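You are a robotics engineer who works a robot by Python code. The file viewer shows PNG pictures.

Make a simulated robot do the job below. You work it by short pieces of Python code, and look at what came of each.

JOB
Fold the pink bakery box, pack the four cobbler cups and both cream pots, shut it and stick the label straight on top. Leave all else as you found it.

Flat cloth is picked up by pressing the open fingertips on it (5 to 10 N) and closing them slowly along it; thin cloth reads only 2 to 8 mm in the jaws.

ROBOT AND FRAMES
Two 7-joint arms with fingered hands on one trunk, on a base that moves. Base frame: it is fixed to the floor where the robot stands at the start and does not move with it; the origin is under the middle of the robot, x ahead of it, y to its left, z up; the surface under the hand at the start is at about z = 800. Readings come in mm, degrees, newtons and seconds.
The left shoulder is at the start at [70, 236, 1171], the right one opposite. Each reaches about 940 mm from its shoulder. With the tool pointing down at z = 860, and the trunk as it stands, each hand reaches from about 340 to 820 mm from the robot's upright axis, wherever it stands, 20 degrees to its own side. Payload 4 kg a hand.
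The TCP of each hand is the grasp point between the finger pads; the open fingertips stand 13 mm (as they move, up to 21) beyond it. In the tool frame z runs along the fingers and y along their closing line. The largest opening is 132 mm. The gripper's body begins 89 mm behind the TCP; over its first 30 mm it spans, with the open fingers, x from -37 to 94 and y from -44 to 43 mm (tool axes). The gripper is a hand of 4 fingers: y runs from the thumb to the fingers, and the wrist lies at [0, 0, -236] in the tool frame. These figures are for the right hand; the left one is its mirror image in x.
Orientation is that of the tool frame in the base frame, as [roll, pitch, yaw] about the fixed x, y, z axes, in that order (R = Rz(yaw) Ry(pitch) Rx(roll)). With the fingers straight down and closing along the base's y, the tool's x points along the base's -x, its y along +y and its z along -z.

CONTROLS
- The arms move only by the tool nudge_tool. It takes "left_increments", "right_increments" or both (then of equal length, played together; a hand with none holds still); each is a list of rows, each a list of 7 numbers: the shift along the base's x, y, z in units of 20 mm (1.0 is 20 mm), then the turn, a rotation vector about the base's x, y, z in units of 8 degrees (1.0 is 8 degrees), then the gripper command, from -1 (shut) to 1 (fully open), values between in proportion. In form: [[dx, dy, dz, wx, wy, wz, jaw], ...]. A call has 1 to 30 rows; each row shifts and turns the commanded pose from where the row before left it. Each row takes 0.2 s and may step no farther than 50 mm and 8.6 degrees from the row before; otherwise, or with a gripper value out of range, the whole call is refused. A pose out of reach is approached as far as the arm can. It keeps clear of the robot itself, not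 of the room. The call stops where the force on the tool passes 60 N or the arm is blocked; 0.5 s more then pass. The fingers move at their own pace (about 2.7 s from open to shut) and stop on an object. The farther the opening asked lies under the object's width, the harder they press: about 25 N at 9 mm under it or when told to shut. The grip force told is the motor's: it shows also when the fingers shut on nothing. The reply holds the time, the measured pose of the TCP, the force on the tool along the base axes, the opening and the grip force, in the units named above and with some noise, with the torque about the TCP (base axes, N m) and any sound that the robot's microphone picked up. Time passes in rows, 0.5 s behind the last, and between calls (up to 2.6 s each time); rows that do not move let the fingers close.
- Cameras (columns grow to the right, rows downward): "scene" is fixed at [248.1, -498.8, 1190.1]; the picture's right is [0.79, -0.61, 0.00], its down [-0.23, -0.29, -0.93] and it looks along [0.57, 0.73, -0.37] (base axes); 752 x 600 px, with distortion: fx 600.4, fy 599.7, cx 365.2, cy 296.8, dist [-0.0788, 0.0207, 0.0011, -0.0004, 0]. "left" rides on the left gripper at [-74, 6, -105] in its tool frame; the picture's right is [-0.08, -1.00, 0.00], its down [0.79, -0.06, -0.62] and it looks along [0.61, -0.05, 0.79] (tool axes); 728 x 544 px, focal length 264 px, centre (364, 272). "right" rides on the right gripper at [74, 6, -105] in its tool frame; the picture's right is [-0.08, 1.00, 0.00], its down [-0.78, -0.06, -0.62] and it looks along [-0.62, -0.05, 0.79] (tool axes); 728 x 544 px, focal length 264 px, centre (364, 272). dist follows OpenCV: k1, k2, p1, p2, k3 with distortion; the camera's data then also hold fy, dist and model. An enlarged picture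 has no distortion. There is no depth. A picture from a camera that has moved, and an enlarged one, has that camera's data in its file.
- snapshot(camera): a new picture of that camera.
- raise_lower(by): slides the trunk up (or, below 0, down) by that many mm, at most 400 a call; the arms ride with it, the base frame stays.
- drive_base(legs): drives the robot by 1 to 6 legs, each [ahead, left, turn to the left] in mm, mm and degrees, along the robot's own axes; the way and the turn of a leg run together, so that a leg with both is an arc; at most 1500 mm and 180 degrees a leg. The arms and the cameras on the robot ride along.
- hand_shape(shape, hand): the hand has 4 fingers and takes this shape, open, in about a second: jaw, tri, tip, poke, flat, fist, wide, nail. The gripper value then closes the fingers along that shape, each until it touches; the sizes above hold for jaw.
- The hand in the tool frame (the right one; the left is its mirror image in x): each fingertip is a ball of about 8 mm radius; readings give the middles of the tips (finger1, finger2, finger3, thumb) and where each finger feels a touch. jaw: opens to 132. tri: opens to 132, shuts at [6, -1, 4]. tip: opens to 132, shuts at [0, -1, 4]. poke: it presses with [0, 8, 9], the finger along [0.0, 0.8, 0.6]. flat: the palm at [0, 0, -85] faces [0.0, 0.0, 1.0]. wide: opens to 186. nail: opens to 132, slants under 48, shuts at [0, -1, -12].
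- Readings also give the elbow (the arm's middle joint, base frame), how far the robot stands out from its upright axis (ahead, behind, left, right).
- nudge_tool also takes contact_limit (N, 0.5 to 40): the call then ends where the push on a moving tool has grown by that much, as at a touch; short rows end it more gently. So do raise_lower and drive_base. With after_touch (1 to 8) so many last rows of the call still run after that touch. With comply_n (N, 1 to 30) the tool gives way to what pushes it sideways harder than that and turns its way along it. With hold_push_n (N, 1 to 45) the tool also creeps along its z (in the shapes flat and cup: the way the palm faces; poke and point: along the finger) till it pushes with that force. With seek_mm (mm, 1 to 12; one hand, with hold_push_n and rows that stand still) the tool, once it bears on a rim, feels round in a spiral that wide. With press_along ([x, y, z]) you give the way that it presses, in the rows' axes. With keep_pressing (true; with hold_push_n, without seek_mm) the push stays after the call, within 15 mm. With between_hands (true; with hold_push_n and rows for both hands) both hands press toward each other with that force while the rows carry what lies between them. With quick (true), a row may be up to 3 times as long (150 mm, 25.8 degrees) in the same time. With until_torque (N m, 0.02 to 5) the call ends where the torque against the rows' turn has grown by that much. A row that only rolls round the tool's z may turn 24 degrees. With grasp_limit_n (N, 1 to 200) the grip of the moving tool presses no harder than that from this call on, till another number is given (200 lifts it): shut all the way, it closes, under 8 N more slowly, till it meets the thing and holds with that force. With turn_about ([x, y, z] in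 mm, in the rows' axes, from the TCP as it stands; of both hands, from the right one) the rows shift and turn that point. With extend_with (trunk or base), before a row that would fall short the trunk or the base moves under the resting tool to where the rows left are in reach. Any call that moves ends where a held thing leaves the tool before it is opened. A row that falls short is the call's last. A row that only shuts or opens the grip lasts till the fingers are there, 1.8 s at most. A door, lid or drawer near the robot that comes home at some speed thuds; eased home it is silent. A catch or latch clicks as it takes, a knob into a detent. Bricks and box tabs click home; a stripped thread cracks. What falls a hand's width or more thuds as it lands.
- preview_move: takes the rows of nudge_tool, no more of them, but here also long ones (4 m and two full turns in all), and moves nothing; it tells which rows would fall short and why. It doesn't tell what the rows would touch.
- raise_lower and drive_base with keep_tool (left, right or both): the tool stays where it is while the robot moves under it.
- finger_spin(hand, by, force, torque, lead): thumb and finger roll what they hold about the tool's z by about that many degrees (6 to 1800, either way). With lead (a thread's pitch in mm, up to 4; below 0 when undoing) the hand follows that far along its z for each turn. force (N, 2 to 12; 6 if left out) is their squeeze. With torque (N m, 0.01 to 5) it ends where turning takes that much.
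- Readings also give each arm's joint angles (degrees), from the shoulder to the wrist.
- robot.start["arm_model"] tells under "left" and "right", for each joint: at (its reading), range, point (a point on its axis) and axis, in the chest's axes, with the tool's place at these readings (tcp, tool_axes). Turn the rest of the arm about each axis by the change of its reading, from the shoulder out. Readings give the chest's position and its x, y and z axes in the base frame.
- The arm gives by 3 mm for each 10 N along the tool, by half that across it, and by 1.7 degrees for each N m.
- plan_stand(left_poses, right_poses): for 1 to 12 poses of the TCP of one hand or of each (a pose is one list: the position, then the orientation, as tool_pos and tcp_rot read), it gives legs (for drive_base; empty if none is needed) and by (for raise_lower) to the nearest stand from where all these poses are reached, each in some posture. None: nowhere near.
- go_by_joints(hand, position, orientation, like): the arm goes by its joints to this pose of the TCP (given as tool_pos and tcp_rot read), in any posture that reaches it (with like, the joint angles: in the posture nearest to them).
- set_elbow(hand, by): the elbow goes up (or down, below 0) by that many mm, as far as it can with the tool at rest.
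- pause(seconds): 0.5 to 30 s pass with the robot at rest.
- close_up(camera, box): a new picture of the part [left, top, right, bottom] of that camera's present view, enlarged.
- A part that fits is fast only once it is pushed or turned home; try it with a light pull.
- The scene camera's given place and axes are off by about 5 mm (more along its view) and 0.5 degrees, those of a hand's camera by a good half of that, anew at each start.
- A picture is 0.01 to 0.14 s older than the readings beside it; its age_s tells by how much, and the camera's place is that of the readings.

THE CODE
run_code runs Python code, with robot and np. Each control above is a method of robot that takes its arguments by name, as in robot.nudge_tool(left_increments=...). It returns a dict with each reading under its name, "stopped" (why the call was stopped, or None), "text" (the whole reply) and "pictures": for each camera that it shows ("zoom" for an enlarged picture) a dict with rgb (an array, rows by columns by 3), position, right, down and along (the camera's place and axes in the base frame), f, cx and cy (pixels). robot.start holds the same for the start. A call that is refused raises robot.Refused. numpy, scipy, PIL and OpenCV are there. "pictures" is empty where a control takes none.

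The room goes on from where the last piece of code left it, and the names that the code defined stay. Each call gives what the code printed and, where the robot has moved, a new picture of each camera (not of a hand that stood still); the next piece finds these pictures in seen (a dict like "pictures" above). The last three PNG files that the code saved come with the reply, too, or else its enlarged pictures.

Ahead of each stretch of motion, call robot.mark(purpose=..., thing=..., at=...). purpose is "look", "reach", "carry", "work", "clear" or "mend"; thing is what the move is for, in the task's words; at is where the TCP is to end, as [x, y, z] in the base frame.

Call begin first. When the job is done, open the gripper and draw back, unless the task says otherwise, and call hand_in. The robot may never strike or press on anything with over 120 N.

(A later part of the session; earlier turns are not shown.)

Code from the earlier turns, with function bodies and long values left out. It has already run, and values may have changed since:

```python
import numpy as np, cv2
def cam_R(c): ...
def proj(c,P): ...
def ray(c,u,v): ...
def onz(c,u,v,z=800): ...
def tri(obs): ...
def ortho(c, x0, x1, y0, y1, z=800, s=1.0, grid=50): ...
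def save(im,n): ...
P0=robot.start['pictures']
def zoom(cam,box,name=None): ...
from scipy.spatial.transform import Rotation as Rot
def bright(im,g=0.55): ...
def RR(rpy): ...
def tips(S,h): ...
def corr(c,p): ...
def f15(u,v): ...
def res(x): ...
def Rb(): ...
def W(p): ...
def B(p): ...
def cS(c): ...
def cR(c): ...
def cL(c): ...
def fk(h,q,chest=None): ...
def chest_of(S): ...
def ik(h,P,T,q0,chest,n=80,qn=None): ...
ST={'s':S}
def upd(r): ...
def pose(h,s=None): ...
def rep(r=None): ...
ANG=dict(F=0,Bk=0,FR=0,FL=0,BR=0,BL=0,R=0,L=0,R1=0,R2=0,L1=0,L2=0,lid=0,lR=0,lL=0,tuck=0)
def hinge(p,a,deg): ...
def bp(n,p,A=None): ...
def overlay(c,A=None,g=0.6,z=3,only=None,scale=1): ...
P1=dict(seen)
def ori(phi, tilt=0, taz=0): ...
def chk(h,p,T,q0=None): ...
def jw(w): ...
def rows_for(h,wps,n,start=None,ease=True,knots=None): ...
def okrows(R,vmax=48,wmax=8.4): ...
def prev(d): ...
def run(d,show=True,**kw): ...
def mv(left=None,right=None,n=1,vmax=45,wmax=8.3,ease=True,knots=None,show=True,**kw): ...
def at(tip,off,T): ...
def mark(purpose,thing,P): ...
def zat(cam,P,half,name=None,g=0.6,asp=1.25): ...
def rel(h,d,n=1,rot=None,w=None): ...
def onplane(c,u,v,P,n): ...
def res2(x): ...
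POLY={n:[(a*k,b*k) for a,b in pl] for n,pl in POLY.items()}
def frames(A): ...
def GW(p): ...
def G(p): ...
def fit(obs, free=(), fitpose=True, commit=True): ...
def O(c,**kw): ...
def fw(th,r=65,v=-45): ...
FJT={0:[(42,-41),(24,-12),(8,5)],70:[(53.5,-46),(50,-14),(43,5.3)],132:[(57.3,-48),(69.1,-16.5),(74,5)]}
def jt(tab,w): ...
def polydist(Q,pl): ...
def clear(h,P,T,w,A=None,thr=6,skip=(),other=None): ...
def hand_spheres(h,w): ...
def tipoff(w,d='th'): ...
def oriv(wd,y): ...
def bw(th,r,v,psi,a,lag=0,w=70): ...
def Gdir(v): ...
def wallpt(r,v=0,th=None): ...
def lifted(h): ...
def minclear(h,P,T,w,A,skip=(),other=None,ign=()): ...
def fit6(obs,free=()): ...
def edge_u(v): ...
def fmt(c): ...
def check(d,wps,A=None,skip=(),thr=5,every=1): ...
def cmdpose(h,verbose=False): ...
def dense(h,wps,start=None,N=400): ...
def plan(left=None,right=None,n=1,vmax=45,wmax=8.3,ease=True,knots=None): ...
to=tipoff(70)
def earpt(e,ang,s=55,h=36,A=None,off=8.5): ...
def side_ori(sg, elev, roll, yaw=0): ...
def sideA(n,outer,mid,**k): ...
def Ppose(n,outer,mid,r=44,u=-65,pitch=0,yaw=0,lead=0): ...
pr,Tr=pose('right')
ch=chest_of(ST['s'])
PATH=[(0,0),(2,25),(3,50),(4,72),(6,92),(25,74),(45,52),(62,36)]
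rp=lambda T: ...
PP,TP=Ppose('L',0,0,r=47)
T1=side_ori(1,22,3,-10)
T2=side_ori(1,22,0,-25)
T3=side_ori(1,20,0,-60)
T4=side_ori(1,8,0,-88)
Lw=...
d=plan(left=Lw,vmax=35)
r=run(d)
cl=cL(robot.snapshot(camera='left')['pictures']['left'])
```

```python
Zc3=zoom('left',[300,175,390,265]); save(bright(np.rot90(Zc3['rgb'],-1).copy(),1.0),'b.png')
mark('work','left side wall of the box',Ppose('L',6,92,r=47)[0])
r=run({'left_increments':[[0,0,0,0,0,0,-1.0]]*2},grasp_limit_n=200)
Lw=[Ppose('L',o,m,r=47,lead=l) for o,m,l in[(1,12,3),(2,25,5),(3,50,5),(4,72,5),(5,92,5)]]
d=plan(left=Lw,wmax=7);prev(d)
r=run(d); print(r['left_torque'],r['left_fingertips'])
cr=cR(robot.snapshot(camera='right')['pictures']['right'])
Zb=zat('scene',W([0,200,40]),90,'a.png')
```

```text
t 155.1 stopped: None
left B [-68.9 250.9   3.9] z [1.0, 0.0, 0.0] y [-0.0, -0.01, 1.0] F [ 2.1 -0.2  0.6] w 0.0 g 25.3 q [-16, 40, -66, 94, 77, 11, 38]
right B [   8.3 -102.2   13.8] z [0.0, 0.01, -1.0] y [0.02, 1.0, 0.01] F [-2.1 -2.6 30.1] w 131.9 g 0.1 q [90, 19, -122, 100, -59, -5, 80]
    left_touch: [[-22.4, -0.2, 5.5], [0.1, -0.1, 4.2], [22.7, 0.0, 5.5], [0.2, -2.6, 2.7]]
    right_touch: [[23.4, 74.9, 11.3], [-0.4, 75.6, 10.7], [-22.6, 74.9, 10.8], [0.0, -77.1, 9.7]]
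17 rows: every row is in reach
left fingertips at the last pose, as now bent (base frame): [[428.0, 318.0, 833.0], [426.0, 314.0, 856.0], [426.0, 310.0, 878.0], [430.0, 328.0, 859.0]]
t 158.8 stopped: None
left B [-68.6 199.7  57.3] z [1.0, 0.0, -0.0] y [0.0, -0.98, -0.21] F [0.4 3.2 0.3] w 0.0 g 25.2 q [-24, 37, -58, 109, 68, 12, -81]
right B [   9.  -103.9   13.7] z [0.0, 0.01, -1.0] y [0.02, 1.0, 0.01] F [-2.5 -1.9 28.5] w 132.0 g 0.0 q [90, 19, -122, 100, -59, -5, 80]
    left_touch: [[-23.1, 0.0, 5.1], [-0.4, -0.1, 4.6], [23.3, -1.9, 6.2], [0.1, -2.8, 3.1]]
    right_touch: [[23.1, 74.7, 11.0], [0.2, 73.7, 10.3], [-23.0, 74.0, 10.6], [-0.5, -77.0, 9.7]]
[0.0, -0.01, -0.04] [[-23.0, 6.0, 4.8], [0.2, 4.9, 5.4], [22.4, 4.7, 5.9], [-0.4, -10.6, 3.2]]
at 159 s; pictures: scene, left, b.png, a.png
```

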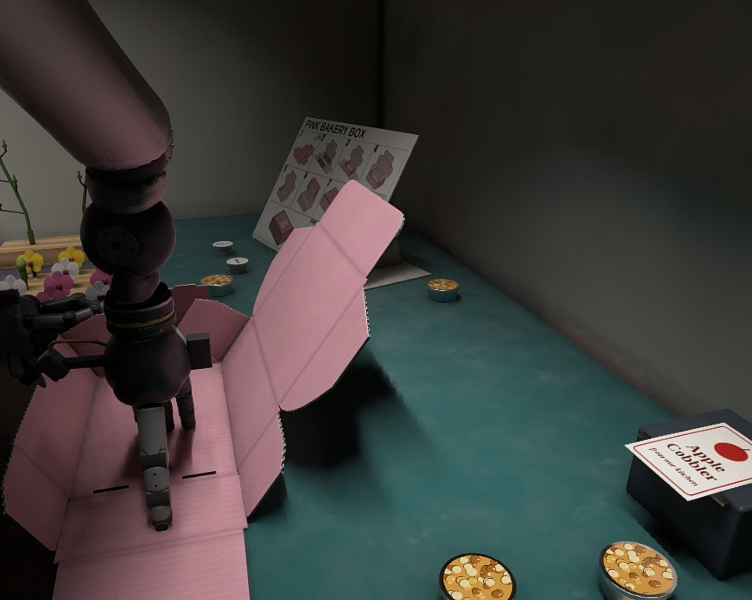

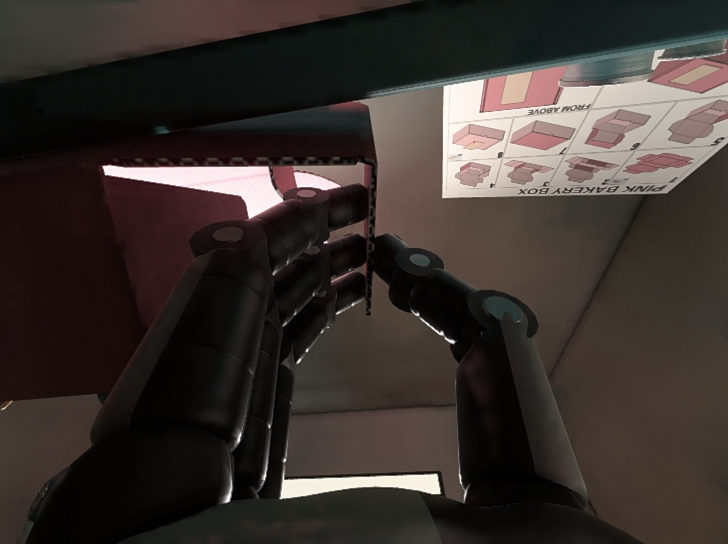

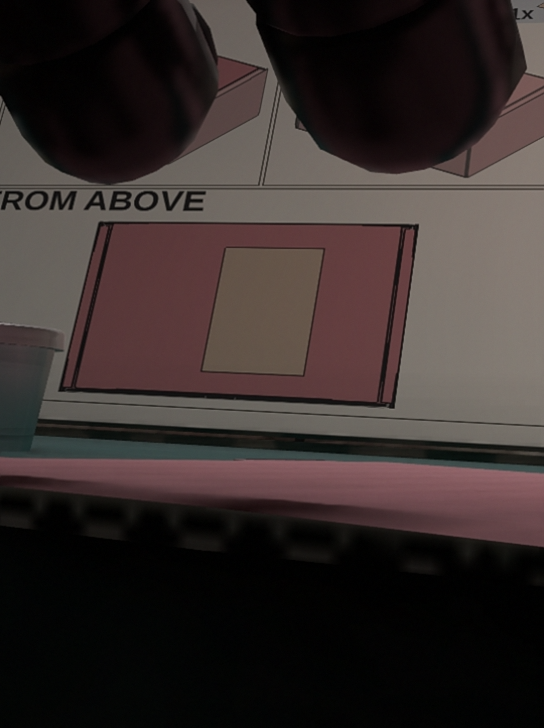

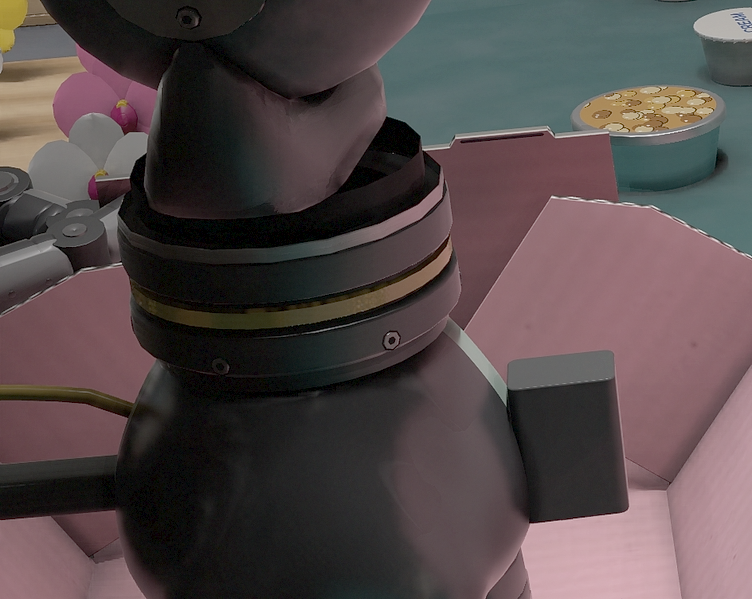

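```python
Zf=cL(zoom('left',[330,130,400,200])); save(bright(Zf['rgb'],0.45),'a.png')
Hm=cv2.getPerspectiveTransform(np.float32([[100,223],[418,224],[394,407],[60,390]]),np.float32([[-123,81],[123,81],[123,-81],[-123,-81]]))
print(cv2.perspectiveTransform(np.float32([[[225,248],[324,248],[303,376],[202,371]]]),Hm))
Lw=[Ppose('L',o,m,r=47,lead=l) for o,m,l in[(25,73,2),(45,50,0),(64,30,0)]]
d=plan(left=Lw,vmax=13);prev(d)
```

```text
[[[-17.4  56.9]
  [ 57.5  57.8]
  [ 57.3 -58.4]
  [-16.7 -57.9]]]
8 rows: every row is in reach
left fingertips at the last pose, as now bent (base frame): [[411.0, 274.0, 898.0], [411.0, 273.0, 921.0], [412.0, 272.0, 944.0], [415.0, 288.0, 922.0]]
at 159 s; pictures: scene, a.png
```

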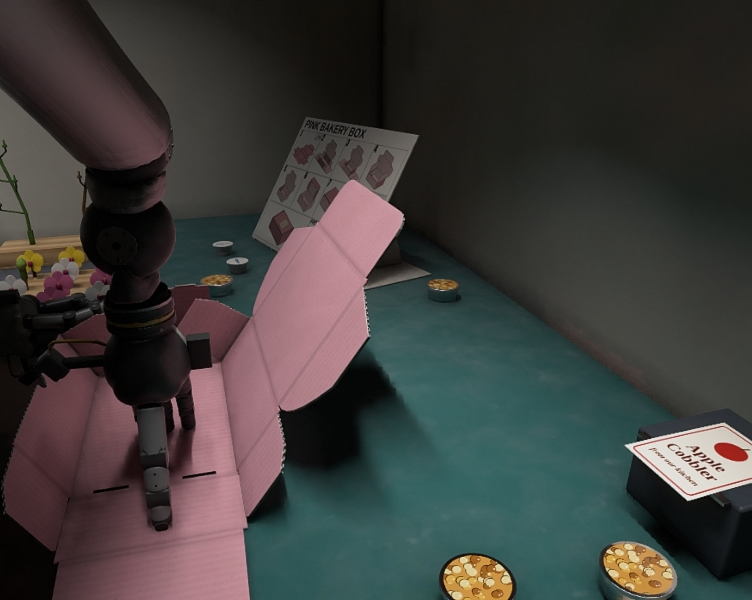

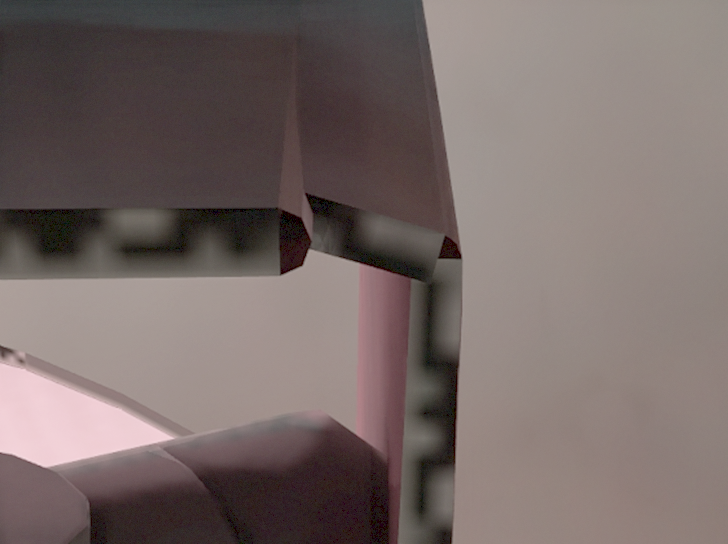

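```python
mark('work','left side wall of the box',Lw[-1][0])
r=run(d); print(r['left_torque'],r['left_fingertips'])
cl=cL(robot.snapshot(camera='left')['pictures']['left']); save(overlay(cl,sideA('L',64,30),scale=1.5),'a.png')
```

```text
t 160.9 stopped: None
left B [-69.4 154.9 120.9] z [1.0, -0.0, -0.0] y [-0.0, -1.0, -0.07] F [ 0.3  0.9 -0.2] w 0.0 g 25.0 q [-24, 35, -60, 122, 67, 9, -88]
right B [   9.1 -103.7   13.6] z [0.0, 0.01, -1.0] y [0.02, 1.0, 0.01] F [-2.6 -1.8 28.6] w 131.8 g 0.0 q [90, 19, -122, 100, -59, -5, 80]
    left_touch: [[-23.0, 0.1, 3.9], [0.0, -1.0, 4.1], [22.6, 0.4, 5.5], [0.0, -2.8, 2.7]]
    right_touch: [[23.4, 74.5, 10.5], [-0.2, 74.7, 10.6], [-23.4, 75.3, 10.7], [0.4, -77.0, 9.8]]
[0.08, -0.11, 0.01] [[-22.8, 5.3, 3.8], [0.2, 4.9, 5.4], [22.0, 4.6, 5.6], [-0.4, -10.6, 3.2]]
at 161 s; pictures: scene, left, a.png
```

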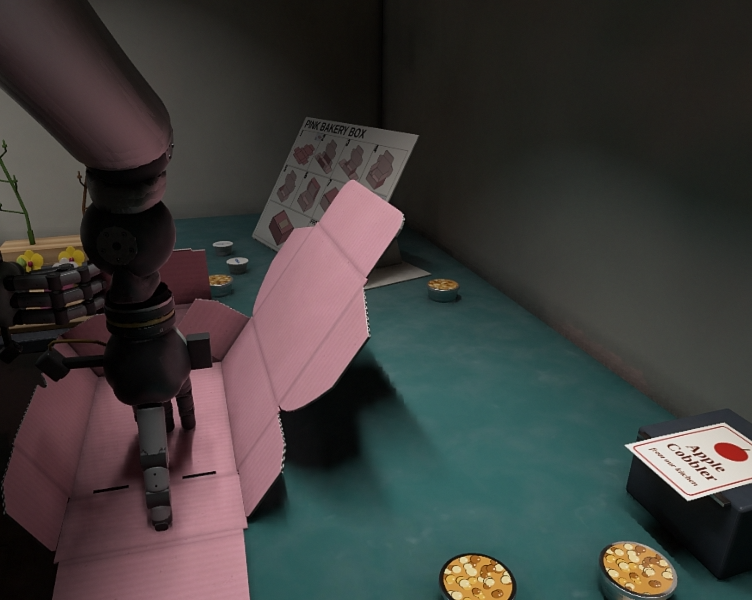

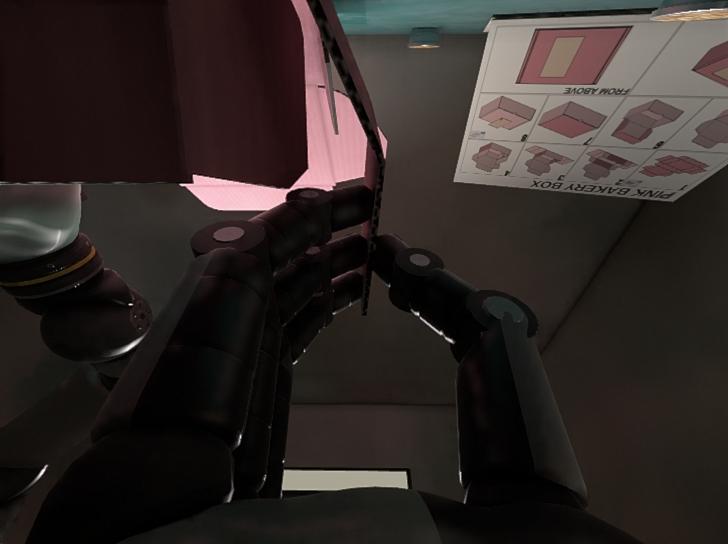

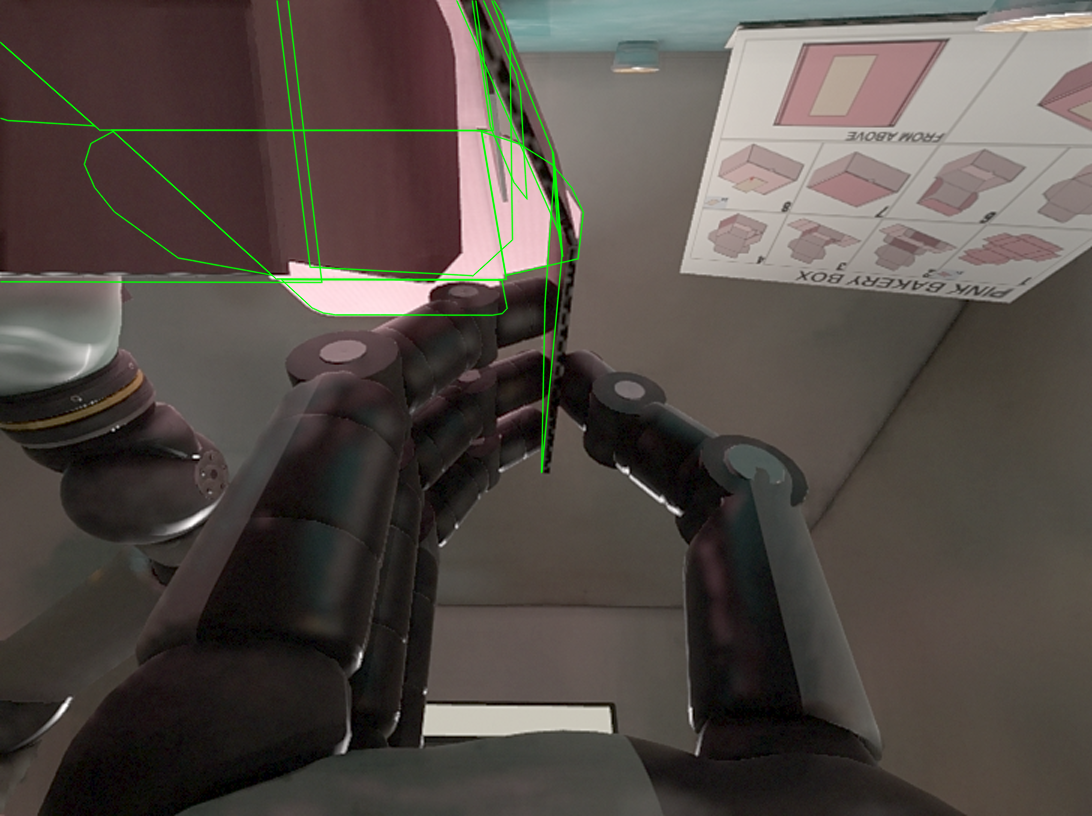

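```python
from scipy.optimize import minimize
ANG.update(L=62,L1=3,L2=29)
HS={}
def fastclear(h,P,T,w,A,panels,ign=()):
    n,C,R_=hand_spheres(h,w);Xb=B(P+C@T.T);fr=frames(A);m=99
    ok=np.array([not any(str(a).startswith(i) for i in ign) for a in n])
    for k_ in panels:
        M=fr[k_];m=min(m,(polydist((Xb[ok]-M[:3,3])@M[:3,:3],POLY[k_])-R_[ok]).min())
    return m,Xb,n,R_
def holdpose(x,th):
    el,yaw,lam,w,r_,v_=x
    e,ya,la=np.radians([el,yaw,lam]);wd=np.array([np.cos(e)*np.sin(ya),-np.cos(e)*np.cos(ya),np.sin(e)])
    y0=np.array([-np.cos(ya),-np.sin(ya),0]);dn=np.cross(wd,y0);dn*=-np.sign(dn[2])
    T=oriv(wd,y0*np.cos(la)+dn*np.sin(la));t=np.radians(th)
    tip=np.array([80,v_,2])+r_*np.array([np.cos(t),0,np.sin(t)])-10*np.array([-np.sin(t),0,np.cos(t)])
    P=at(tip,tipoff(w),T);f=B(P+np.array([[s,*jt(FJT,w)[2]] for s in(23,0,-23)])@T.T)
    return P,T,f
def cost(x,th,ftarget=None):
    P,T,f=holdpose(x,th);A=dict(ANG,Bk=th)
    m,Xb,n,R_=fastclear('right',P,T,x[3],A,['BR','lR','lid','FR','F'],ign=('thtip','thdist'))
    m2=fastclear('right',P,T,x[3],A,['BR','lR'])[0]
    low=min((Xb[:,2]-R_)[i] for i in range(len(n)) if not n[i].startswith('f1t') and not n[i].startswith('f1d'))-3
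    c=(f[0,2]-11.5)**2+5*max(0,4-m)**2+5*max(0,2-m2)**2+5*max(0,3-low)**2
    c+=-0.5*f[0,1] if ftarget is None else ((f[0,:2]-ftarget[:2])**2).sum()
    return c
rng=np.random.default_rng(0);out=[]
bnds=[(10,70),(-30,30),(-10,60),(50,110),(48,70),(-113,-92)]
for i in range(8):
    x0=[rng.uniform(a,b) for a,b in bnds];s=minimize(cost,x0,args=(86,),bounds=bnds,method='Powell',options=dict(maxfev=700,xtol=0.1))
    out.append((s.fun,s.x))
for c_,x_ in sorted(out,key=lambda a:a[0])[:5]:
    P,T,f=holdpose(x_,86);print(round(c_,1),x_,f[0],fmt(clear('right',P,T,x_[3],dict(ANG,Bk=86),thr=5)))
```

```text
59.8 [ 21.2   5.3  30.   61.7  67.3 -92.4] [  39.3 -118.    12.3] {'base': [(1.0, 'f1tip'), (2.0, 'f1dist')], 'Bk': [(-0.3, 'thtip'), (1.6, 'thdist'), (4.6, 'thmid')], 'lid': [(3.5, 'thdist'), (4.4, 'thtip'), (4.6, 'thmid')], 'BR': [(3.8, 'palm')], 'lR': [(3.8, 'thprox')], 'R': [(1.9, 'f1dist'), (2.0, 'f1tip'), (2.9, 'f1mid')], 'table': [(4.0, 'f1tip'), (4.9, 'f1dist')]}
60.7 [ 25.7   7.2  17.4  70.1  54.4 -92.1] [  19.7 -121.4   11.5] {'base': [(0.2, 'f1tip'), (3.0, 'f1dist')], 'Bk': [(-0.3, 'thtip'), (1.6, 'thdist'), (4.8, 'thmid')], 'lR': [(4.0, 'palm')], 'R': [(0.3, 'f1tip'), (1.9, 'f1dist')], 'table': [(3.2, 'f1tip'), (4.9, 'f1dist')]}
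61.6 [ 26.3  -1.3  16.5  68.2  54.1 -96.8] [  17.2 -114.5   13. ] {'base': [(1.7, 'f1tip'), (3.5, 'f1dist')], 'Bk': [(-0.3, 'thtip'), (1.1, 'thdist'), (2.7, 'thmid')], 'BR': [(3.3, 'thprox'), (4.3, 'thdist'), (4.3, 'thmid')], 'lR': [(3.9, 'thprox')], 'R': [(3.9, 'f1dist'), (4.4, 'f1tip')], 'R2': [(4.7, 'cam')], 'table': [(4.7, 'f1tip')]}
62.5 [ 26.7   2.8  32.3  50.   60.9 -98.8] [  50.3 -124.9   11.7] {'base': [(1.1, 'f1tip'), (4.6, 'f1dist')], 'Bk': [(-0.3, 'thtip'), (1.6, 'thdist'), (4.7, 'thmid')], 'lR': [(4.2, 'thprox')], 'R': [(0.4, 'f1tip'), (1.4, 'f1dist'), (3.0, 'f1mid')], 'table': [(3.4, 'f1tip'), (4.4, 'f1dist')]}
63.5 [ 24.5   7.9  17.6  77.3  58.4 -92. ] [  13.7 -123.3   12.9] {'base': [(1.7, 'f1tip')], 'Bk': [(-0.3, 'thtip'), (1.4, 'thdist'), (3.9, 'thmid')], 'lR': [(4.7, 'thprox')], 'R': [(1.6, 'f1tip'), (3.3, 'f1dist')], 'table': [(4.6, 'f1tip')]}
at 161 s; pictures: none, as the robot has not moved
```

```python
Pa,Ta=Ppose('L',46,34,r=47);Pb,Tb_=Ppose('L',32,36,r=47)
TLH=ori(270);PLH=W([3,47,24])
Lw=[(Pa,Ta,46),(Pb,Tb_,46),(Pb+Rb()@[-40,0,6],Tb_,60),(W([-75,150,140]),ori(270,50,180),90),(W([-10,65,110]),ori(270,12,180),90),(PLH,TLH,90)]
kn=[2.5,2.5,2,6,5,4]
d=plan(left=Lw,knots=kn);prev(d);check(d,dict(left=Lw,knots=kn),A=dict(ANG,L=32,L1=2,L2=34))
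```

```text
22 rows: left hand would fall short: row 11, 12, 13, 14, 15, 17, 18 (row 11: joint 4 at its end (1 is at the shoulder); short by 5.0 mm and 2.0 degrees; another posture of the arm reaches the last pose; with extend_with the robot looks for a place from which the rows are in reach)
left fingertips at the last pose, as now bent (base frame): [[414.0, 158.0, 820.0], [435.0, 150.0, 819.0], [457.0, 142.0, 818.0], [441.0, 164.0, 821.0]]
0 {'left': {'FL': (2.8, 'f1dist')}}
1 {'left': {'FL': (3.3, 'f1dist')}}
2 {'left': {'L2': (-6.8, 'thdist')}}
3 {'left': {'L2': (1.9, 'thtip')}}
19 {'left': {'hand': (-0.3, 'f1tip')}}
20 {'left': {'hand': (-8.4, 'f1dist')}}
21 {'left': {'hand': (-11.5, 'f1dist')}}
at 161 s; pictures: scene
```

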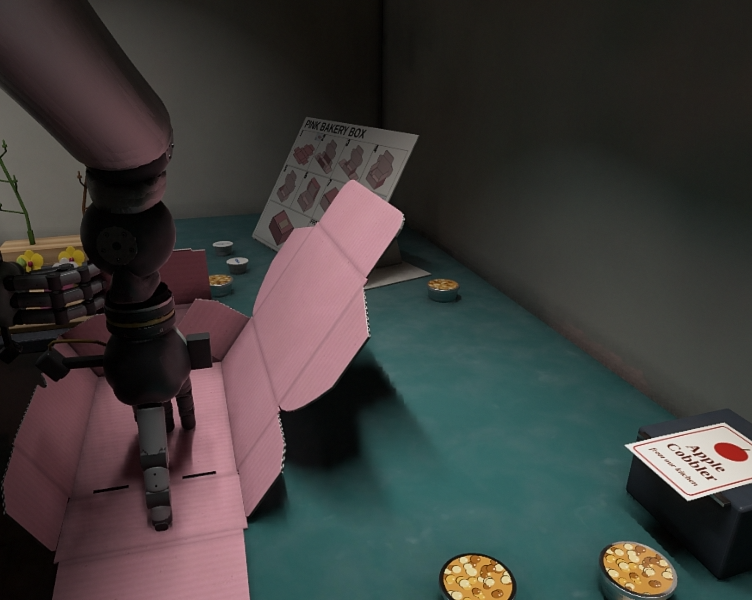

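```python
ANG.update(L=32,L1=2,L2=34)
Lw=[(Pa,Ta,46),(Pb,Tb_,46),(Pb+Rb()@[-32,2,10],oriv([-1,0.15,0.15],[0,-0.93,0.37]),60),(W([-45,165,140]),ori(268,48,155),90),(W([0,62,108]),ori(270,12,140),90),(PLH,TLH,90)]
pr,Tr=pose('right');to=tipoff(70)
TE=side_ori(-1,22,30,8)
Rw=[(pr+[0,0,-3],Tr,132),(pr+[0,0,12],Tr,132),(pr+Rb()@[0,-15,40],ori(90,8,270),100),(at([45,-225,50],to,side_ori(-1,50,15,0)),side_ori(-1,50,15,0),70),(at([122,-218,32],to,TE),TE,70),(at(earpt('BR',0,57,38,off=13),to,TE),TE,70)]
kn=[2.5,2.5,3,6,5.5,4]
d=plan(left=Lw,right=Rw,knots=kn);prev(d);check(d,dict(left=Lw,right=Rw,knots=kn))
```

```text
21 rows: left hand would fall short: row 11, 12, 13, 14, 15, 16, 17 (row 11: joint 4 at its end (1 is at the shoulder); short by 19.0 mm and 7.0 degrees; another posture of the arm reaches the last pose; with extend_with the robot looks for a place from which the rows are in reach)
left fingertips at the last pose, as now bent (base frame): [[413.0, 158.0, 820.0], [435.0, 150.0, 819.0], [456.0, 141.0, 818.0], [440.0, 164.0, 821.0]]
right fingertips at the last pose, as now bent (base frame): [[388.0, -41.0, 908.0], [409.0, -42.0, 919.0], [429.0, -42.0, 929.0], [472.0, -107.0, 799.0]]
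0 {'left': {'FL': (2.8, 'f1dist')}, 'right': {'base': (-7.3, 'f1tip'), 'R': (-7.4, 'thdist'), 'table': (-8.3, 'f1tip')}}
1 {'left': {'FL': (3.8, 'f1dist'), 'L2': (4.2, 'thdist')}, 'right': {'base': (-8.3, 'f1tip'), 'R': (-8.3, 'thtip'), 'table': (-6.4, 'thtip')}}
2 {'left': {'L2': (-8.2, 'thdist')}, 'right': {'base': (-4.5, 'f1tip'), 'R': (-4.5, 'thtip'), 'table': (-1.5, 'f1tip')}}
3 {'right': {'base': (2.2, 'f1tip'), 'R': (2.1, 'thtip')}}
10 {'left': {'L2': (0.4, 'thtip')}}
11 {'left': {'L2': (-5.2, 'thtip')}}
20 {'right': {'BR': (4.7, 'thtip')}}
at 161 s; pictures: scene
```

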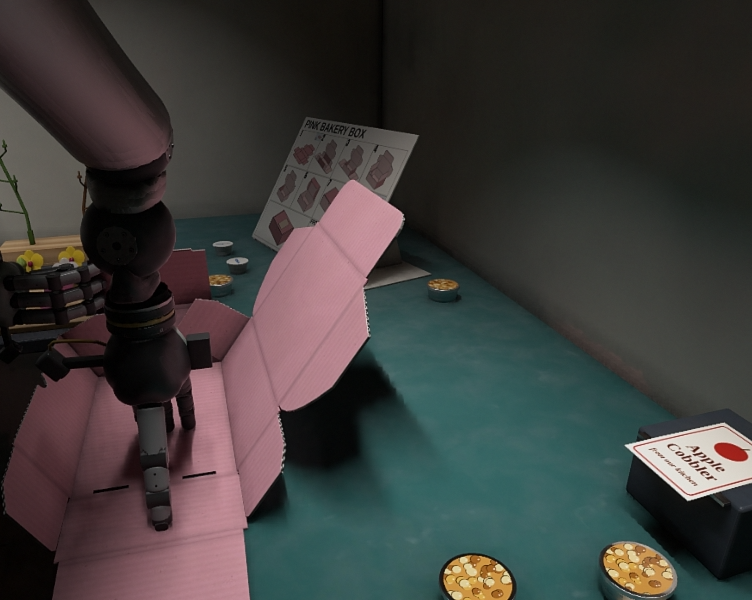

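```python
Lw=[(Pa,Ta,46),(Pb,Tb_,46),(Pb+Rb()@[-34,2,8],oriv([-1,0.2,0.1],[0,-0.93,0.37]),60),(W([-92,195,155]),oriv([-0.66,0.66,0.36],[-0.3,-0.7,0.6]),70),(W([-22,118,155]),oriv([-0.25,0.6,0.76],[-0.1,-0.8,0.6]),90),(W([0,56,98]),ori(270,8,90),90),(PLH,TLH,90)]
T50=side_ori(-1,50,15,0)
Rw=[(pr+[0,0,-3],Tr,132),(pr+[0,0,12],Tr,132),(pr+Rb()@[0,-15,40],ori(90,8,270),100),(at([35,-222,52],to,side_ori(-1,58,12,0)),side_ori(-1,58,12,0),70),(at([95,-226,42],to,side_ori(-1,36,24,5)),side_ori(-1,36,24,5),70),(at([124,-212,30],to,TE),TE,70),(at(earpt('BR',0,57,38,off=13),to,TE),TE,70)]
kn=[2.5,2.5,3,5.5,5,5,3.5]
d=plan(left=Lw,right=Rw,knots=kn);prev(d);check(d,dict(left=Lw,right=Rw,knots=kn))
```

```text
25 rows: every row is in reach
left fingertips at the last pose, as now bent (base frame): [[413.0, 158.0, 820.0], [435.0, 149.0, 819.0], [456.0, 141.0, 818.0], [440.0, 163.0, 821.0]]
right fingertips at the last pose, as now bent (base frame): [[388.0, -42.0, 908.0], [408.0, -42.0, 919.0], [429.0, -42.0, 929.0], [471.0, -108.0, 799.0]]
0 {'left': {'FL': (2.8, 'f1dist')}, 'right': {'base': (-7.2, 'f1tip'), 'R': (-7.5, 'thdist'), 'table': (-8.3, 'f1tip')}}
1 {'left': {'FL': (3.5, 'f1dist')}, 'right': {'base': (-8.3, 'f1tip'), 'R': (-8.3, 'thtip'), 'table': (-6.6, 'f1tip')}}
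2 {'left': {'L2': (-6.8, 'thdist')}, 'right': {'base': (-5.0, 'f1tip'), 'R': (-5.1, 'thtip'), 'table': (-2.1, 'thtip')}}
3 {'right': {'base': (1.0, 'f1tip'), 'R': (1.0, 'thtip'), 'table': (4.0, 'f1tip')}}
11 {'left': {'L2': (1.1, 'thtip')}}
12 {'left': {'L2': (-2.5, 'thtip')}}
13 {'left': {'L2': (-1.2, 'thdist')}}
24 {'right': {'BR': (4.7, 'thtip')}}
at 161 s; pictures: scene
```

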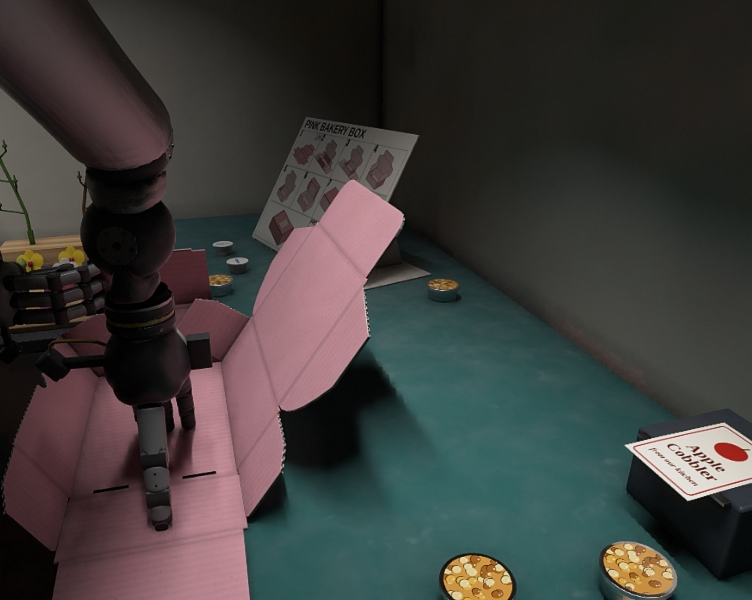

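```python
Lw[3]=(W([-95,205,172]),*Lw[3][1:]);Lw[4]=(W([-20,122,172]),*Lw[4][1:])
pc,Tc=cmdpose('right')
Rw[0]=(pc,Tc,132);Rw[1]=(pc+[0,0,3],Tc,132);Rw[2]=(pr+Rb()@[0,-8,36],ori(90,4,270),110)
d=plan(left=Lw,right=Rw,knots=kn);t=robot.preview_move(**d)['text'];print(t[:200]);check(d,dict(left=Lw,right=Rw,knots=kn))
if 'every row is in reach' in t:
    mark('reach','base of the box',PLH)
    r=run(d)
    cl=cL(robot.snapshot(camera='left')['pictures']['left']); save(overlay(cl,scale=1.5),'a.png')
    Zs=cS(zoom('scene',[0,130,460,600])); save(overlay(Zs),'b.png')
```

```text
every row is in reach
left fingertips at the last pose, as now bent (base frame): [[414.0, 158.0, 820.0], [435.0, 150.0, 819.0], [457.0, 141.0, 818.0], [441.0, 164.0, 821.0]]
right fingertips at the l
0 {'left': {'FL': (2.8, 'f1dist')}, 'right': {'base': (-8.0, 'f1dist'), 'R': (-8.2, 'thdist'), 'table': (-8.3, 'f1tip')}}
1 {'left': {'FL': (3.5, 'f1dist')}, 'right': {'base': (-8.0, 'f1dist'), 'R': (-8.2, 'thdist'), 'table': (-8.3, 'f1tip')}}
2 {'left': {'L2': (-6.8, 'thdist')}, 'right': {'base': (-8.0, 'f1dist'), 'R': (-8.2, 'thdist'), 'table': (-8.3, 'f1tip')}}
3 {'right': {'base': (-7.2, 'f1dist'), 'R': (-7.8, 'thdist'), 'table': (-8.3, 'f1tip')}}
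4 {'right': {'base': (-8.3, 'f1tip'), 'R': (-8.3, 'thtip'), 'table': (-7.8, 'f1tip')}}
5 {'right': {'base': (1.6, 'f1tip'), 'R': (-1.3, 'thtip'), 'table': (1.7, 'thtip')}}
24 {'right': {'BR': (4.7, 'thtip')}}
t 167.7 stopped: None
left B [ 3.  47.  23.6] z [-0.0, 0.0, -1.0] y [0.0, -1.0, -0.0] F [0.8 0.4 0.4] w 88.8 g 0.0 q [79, 20, -104, 99, -74, -13, 79]
right B [  89.3 -170.1   61.4] z [-0.13, 0.92, -0.38] y [-0.55, 0.25, 0.8] F [ 0.9 -0.6  0.1] w 69.7 g 0.0 q [71, 44, -114, 68, -13, 62, 10]
at 168 s; pictures: scene, right, left, a.png, b.png
```

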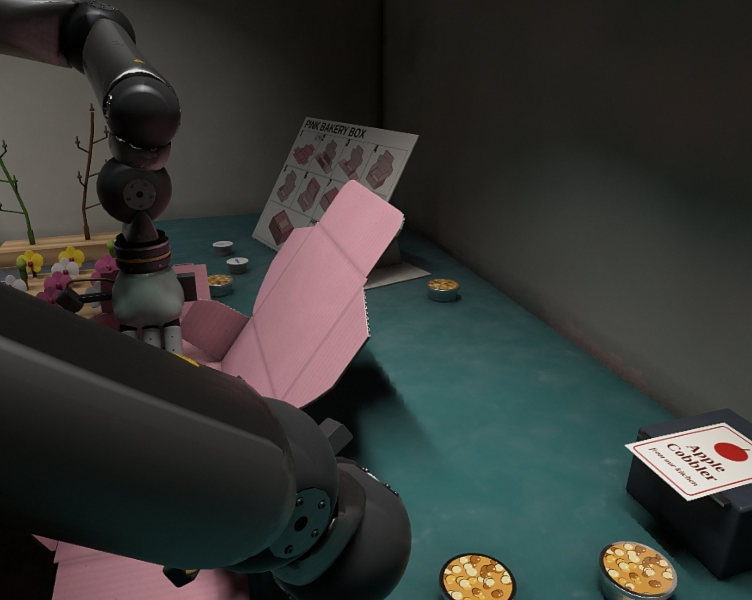

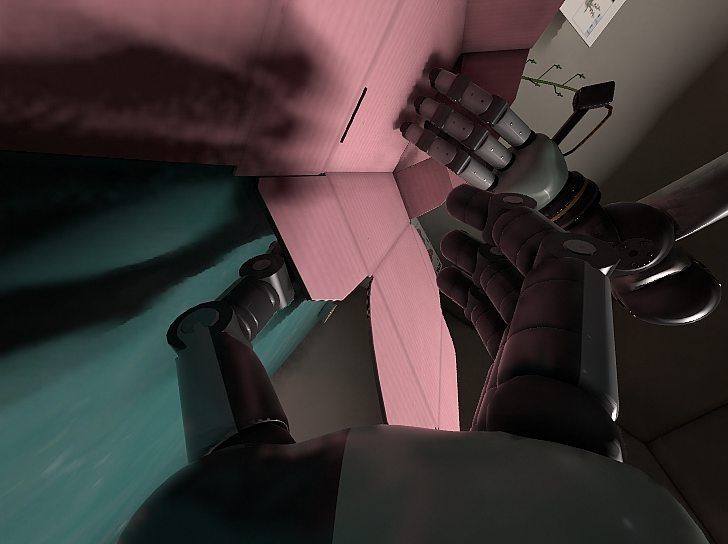

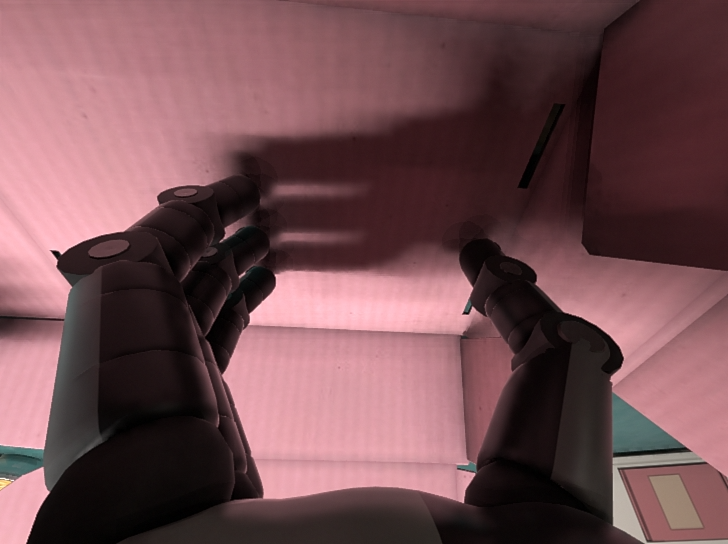

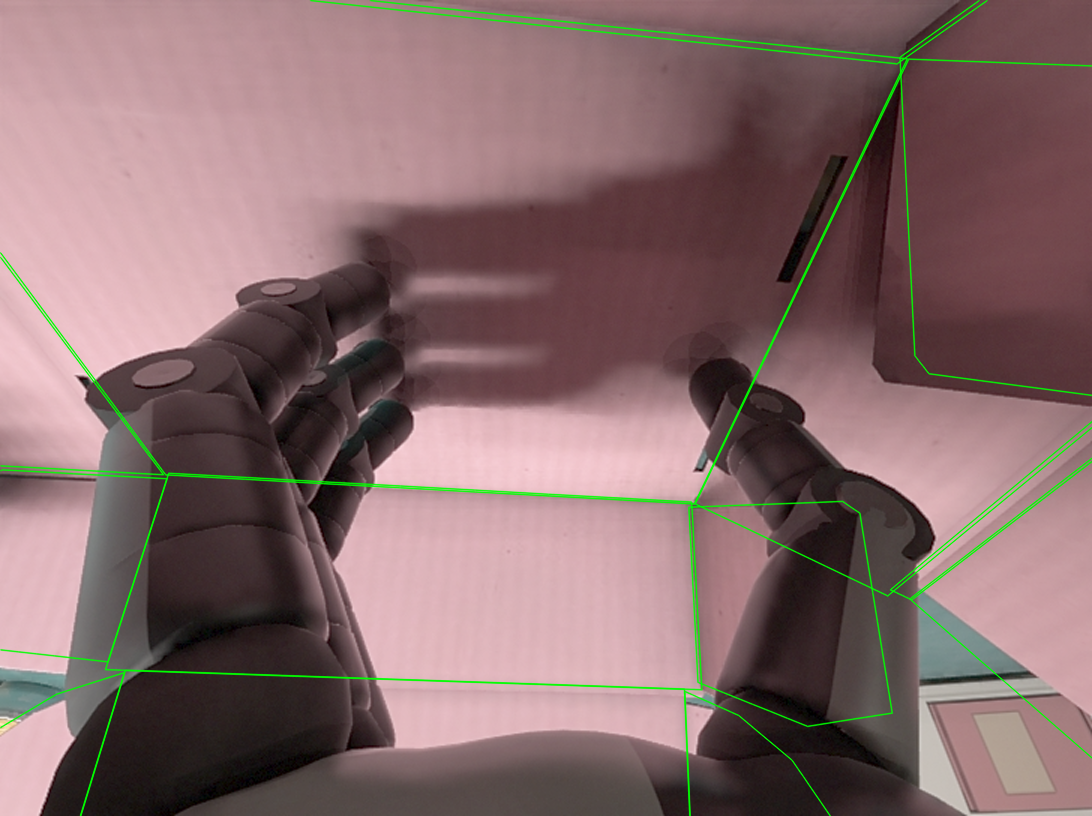

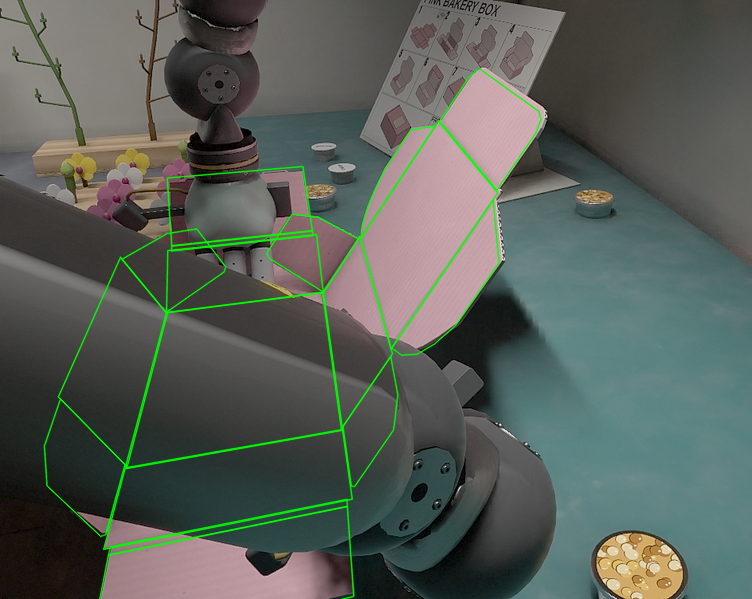

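```python
mark('work','base of the box',PLH-[0,0,9])
r=run({'left_increments':rel('left',[0,0,-8],3)+rel('left',[0,0,0],5)},hold_push_n=26,keep_pressing=True)
pl,Tl=pose('left')
A_=dict(ANG,Bk=60)
seq=[(a,earpt('BR',a,56,33,A=dict(ANG,Bk=b)),side_ori(-1,22,30-a*0.12,8-a*0.08)) for a,b in((12,57),(25,60),(45,62),(70,62),(95,62),(120,61),(140,60))]
for a,tp,T in seq: print(a,tp,fmt(clear('right',at(tp,to,T),T,70,dict(A_,BR=a),other=('left',pl,Tl,90),skip=('BR',))))
Rw=[(at(tp,to,T),T) for a,tp,T in seq]
d=plan(right=Rw,vmax=14);t=robot.preview_move(**d)['text'];print(t[:200])
if 'every row is in reach' in t:
    mark('work','back right ear of the box',Rw[-1][0])
    r=run(d)
```

```text
t 169.6 stopped: None
left B [ 3.6 48.6 15.7] z [0.0, -0.01, -1.0] y [0.0, -1.0, 0.01] F [-2.2  5.6 26.7] w 88.0 g 0.0 q [78, 21, -104, 98, -73, -14, 78]
right B [  88.  -168.3   63.1] z [-0.13, 0.92, -0.38] y [-0.55, 0.25, 0.8] F [0.7 0.5 0.3] w 69.7 g 0.0 q [71, 44, -114, 68, -13, 62, 10]
    left_touch: [[-23.1, 56.0, 14.7], [0.0, 55.5, 14.1], [22.9, 55.5, 14.5], [0.2, -60.8, 13.7]]
12 [  96.8 -176.    30.4] {}
25 [  84.2 -174.2   37.7] {}
45 [  67.1 -166.    46.2] {}
70 [  52.2 -148.    54.2] {}
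95 [  45.4 -124.6   57.8] {}
120 [  49.  -100.1   56.9] {}
140 [ 58.4 -82.9  52.6] {}
every row is in reach
right fingertips at the last pose, as now bent (base frame): [[414.0, 59.0, 926.0], [435.0, 52.0, 931.0], [456.0, 44.0, 937.0], [441.0, 14.0, 853.0]]
t 173.4 stopped: None
left B [ 3.7 47.2 16.7] z [-0.0, -0.01, -1.0] y [0.0, -1.0, 0.01] F [-2.1  2.7 24.2] w 90.0 g 0.1 q [78, 20, -104, 98, -73, -14, 78]
right B [ 48.  -68.5  95.7] z [0.06, 0.93, -0.37] y [-0.23, 0.37, 0.9] F [-0.5 -0.3  0.6] w 69.7 g 0.0 q [64, 52, -102, 96, -10, 32, 35]
    left_touch: [[-22.1, 55.1, 14.1], [0.8, 54.7, 13.8], [23.8, 56.1, 14.4], [1.8, -62.0, 12.9]]
    right_touch: [-, -, -, [-5.9, -49.8, 13.8]]
at 173 s; pictures: scene, right, left
```

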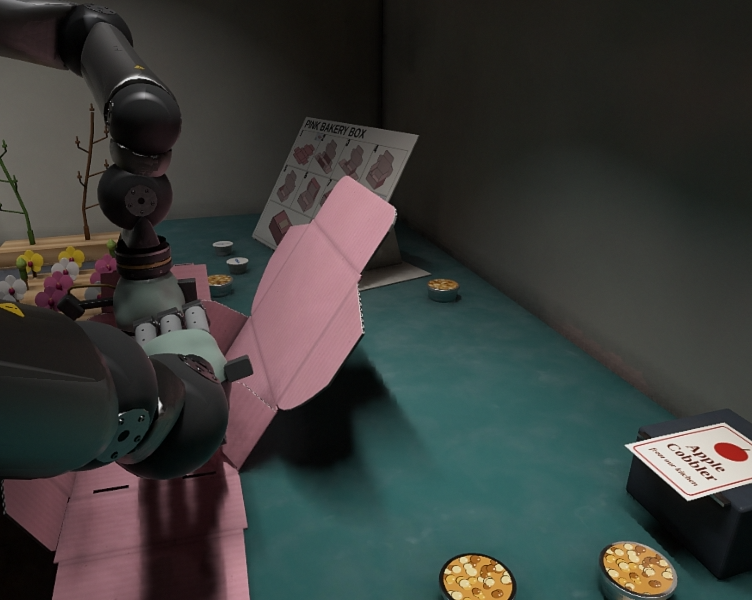

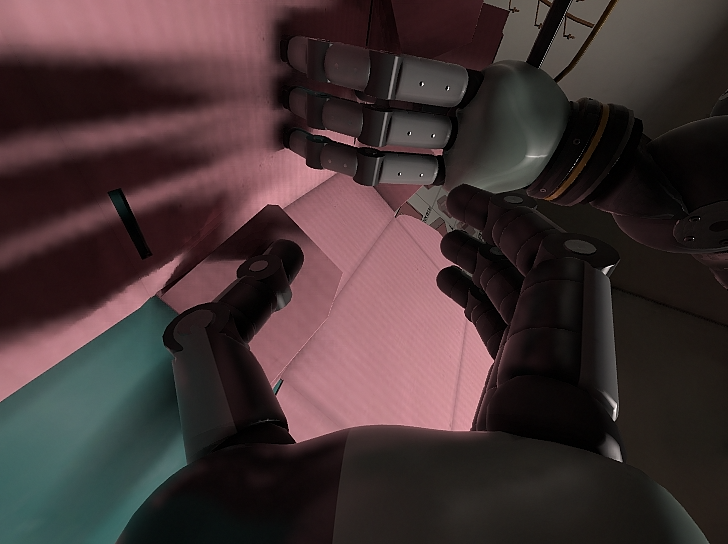

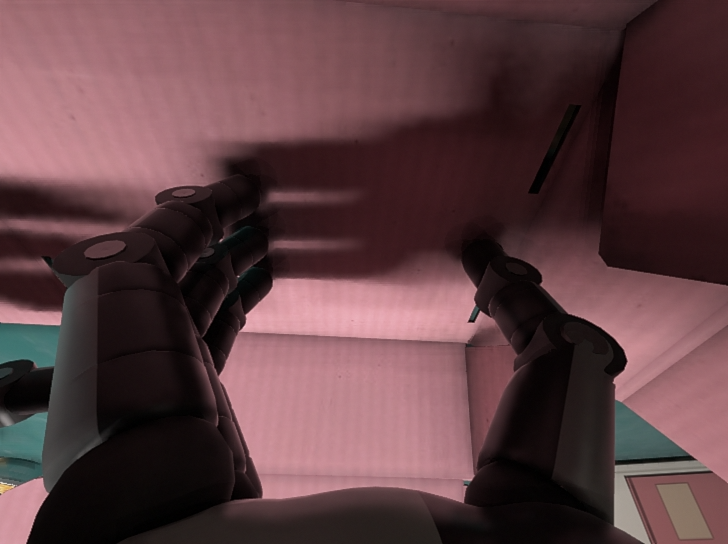

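```python
ANG.update(Bk=57,BR=66,F=64)
T0=side_ori(-1,22,5,-5)
pre=[([38,-102,60],side_ori(-1,22,12,-3)),([5,-155,58],T0),([-60,-218,48],T0),([-118,-214,34],T0),(earpt('FR',0,57,35,off=13),T0)]
seq=[(a,earpt('FR',a,56,32,A=dict(ANG,F=b)),side_ori(-1,22,5-a*0.03,-8+a*0.08)) for a,b in((12,67),(25,70),(45,70),(70,70),(95,70),(120,69),(136,68))]
for a,tp,T in [(0,np.array(p_),T_) for p_,T_ in pre]+seq: print(a,tp,fmt(clear('right',at(tp,to,T),T,70,dict(ANG,FR=a),other=('left',pl,Tl,90),skip=('FR',) if a else ())))
Rw1=[(at(tp,to,T),T) for tp,T in pre];Rw2=[(at(tp,to,T),T) for a,tp,T in seq]
d1=plan(right=Rw1,vmax=32);t=robot.preview_move(**d1)['text'];print(t[:200])
if 'every row is in reach' in t:
    mark('reach','front right ear of the box',Rw1[-1][0])
    r=run(d1,show=False);print(r['stopped'],G(r['right_elbow']))
    d=plan(right=Rw2,vmax=14);t=robot.preview_move(**d)['text'];print(t[:200])
    if 'every row is in reach' in t and not r['stopped']:
        mark('work','front right ear of the box',Rw2[-1][0]);r=run(d)
```

```text
0 [  38 -102   60] {'BR': [(-9.0, 'thmid'), (-8.8, 'thprox')]}
0 [   5 -155   58] {}
0 [ -60 -218   48] {}
0 [-118 -214   34] {}
0 [-108.8 -176.    26.9] {'FR': [(3.1, 'thdist'), (3.1, 'thmid'), (4.7, 'thtip')]}
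12 [ -91.2 -176.    32. ] {}
25 [ -77.6 -174.2   36.9] {}
45 [ -60.7 -166.    43.1] {}
70 [ -44.9 -148.    48.8] {}
95 [ -37.7 -124.6   51.5] {}
120 [ -41.3 -100.1   51.1] {}
136 [-48.9 -86.   49.1] {}
every row is in reach
right fingertips at the last pose, as now bent (base frame): [[238.0, 31.0, 906.0], [259.0, 21.0, 908.0], [280.0, 12.0, 910.0], [250.0, -13.0, 827.0]]
None [-488.9 -600.1  417.1]
every row is in reach
right fingertips at the last pose, as now bent (base frame): [[328.0, 89.0, 930.0], [349.0, 82.0, 930.0], [371.0, 74.0, 930.0], [340.0, 49.0, 849.0]]
t 179.5 stopped: None
left B [ 3.5 46.9 15.9] z [0.0, -0.01, -1.0] y [0.0, -1.0, 0.01] F [-2.7  2.7 25.7] w 89.1 g 0.0 q [78, 20, -104, 98, -73, -14, 78]
right B [-50.5 -71.3  91.2] z [-0.04, 0.93, -0.37] y [-0.03, 0.37, 0.93] F [0.2 0.2 0.8] w 68.1 g 0.0 q [63, 59, -107, 108, -11, 29, 42]
    left_touch: [[-24.3, 55.8, 14.0], [-0.6, 56.0, 14.9], [23.3, 55.8, 13.6], [-1.2, -60.0, 12.9]]
    right_touch: [-, -, -, [6.8, -47.8, 13.9]]
at 180 s; pictures: scene, right
```

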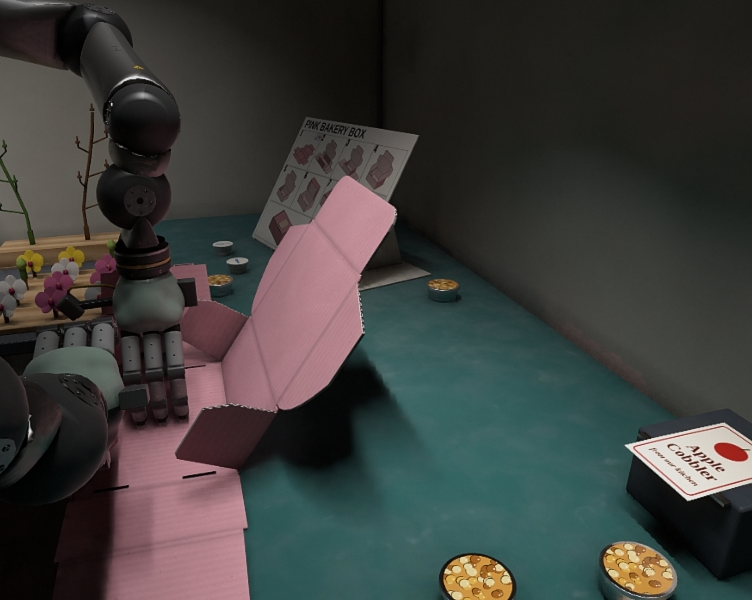

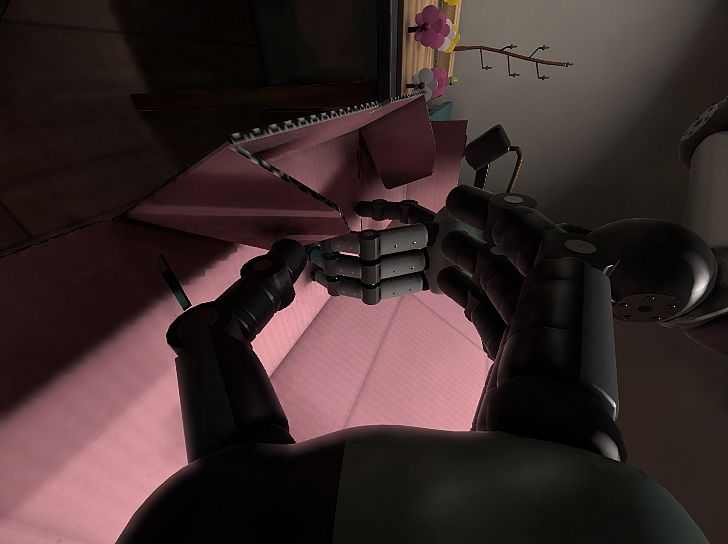

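```python
ANG.update(F=67,FR=65)
PP,TP=Ppose('R',0,0,r=47,u=-63)
T1=side_ori(-1,22,3,-10);T2=side_ori(-1,22,0,-25);T3=side_ori(-1,20,0,-60);T4=side_ori(-1,8,0,-88)
Rw=[(at([-33,-105,57],to,T1),T1,70),(at([-12,-168,62],to,T2),T2,70),(W([-85,-240,75]),T3,55),(W([-118,-250,25]),T4,46),(PP+Rb()@[-34,0,0],TP,46),(PP,TP,46)]
d=plan(right=Rw,vmax=35);t=robot.preview_move(**d)['text'];print(t[:300]);check(d,dict(right=Rw))
if 'every row is in reach' in t:
    mark('reach','right side wall of the box',PP);r=run(d)
    print(B(tips(r,'right')))
    cr=cR(robot.snapshot(camera='right')['pictures']['right']); save(overlay(cr,scale=1.5),'a.png')
    Zs=cS(zoom('scene',[0,130,460,600])); save(overlay(Zs),'b.png')
```

```text
every row is in reach
right fingertips at the last pose, as now bent (base frame): [[275.0, -78.0, 846.0], [267.0, -99.0, 846.0], [259.0, -120.0, 846.0], [266.0, -98.0, 760.0]]
0 {'right': {'FR': (-11.9, 'thprox')}}
1 {'right': {'FR': (-10.2, 'thprox')}}
2 {'right': {'FR': (-10.8, 'thmid')}}
3 {'right': {'FR': (3.0, 'thdist')}}
t 183.4 stopped: None
left B [ 3.5 46.2 17.2] z [-0.0, -0.01, -1.0] y [0.0, -1.0, 0.01] F [-3.2  0.9 25.7] w 90.0 g 0.0 q [78, 20, -104, 97, -73, -13, 77]
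right B [ -69.7 -251.1    3.6] z [1.0, -0.0, -0.0] y [0.0, -0.01, 1.0] F [ 0.3 -1.2 -0.7] w 46.5 g 0.1 q [-14, 39, -69, 94, 76, 10, 36]
    left_touch: [[-21.9, 55.3, 14.1], [1.1, 54.7, 13.3], [24.9, 58.0, 14.3], [1.4, -62.5, 13.7]]
[[ -64.5 -228.5   35.6]
 [ -65.4 -251.    35.9]
 [ -65.2 -274.3   35.3]
 [ -65.9 -250.6  -29.5]]
at 183 s; pictures: scene, right, a.png, b.png
```

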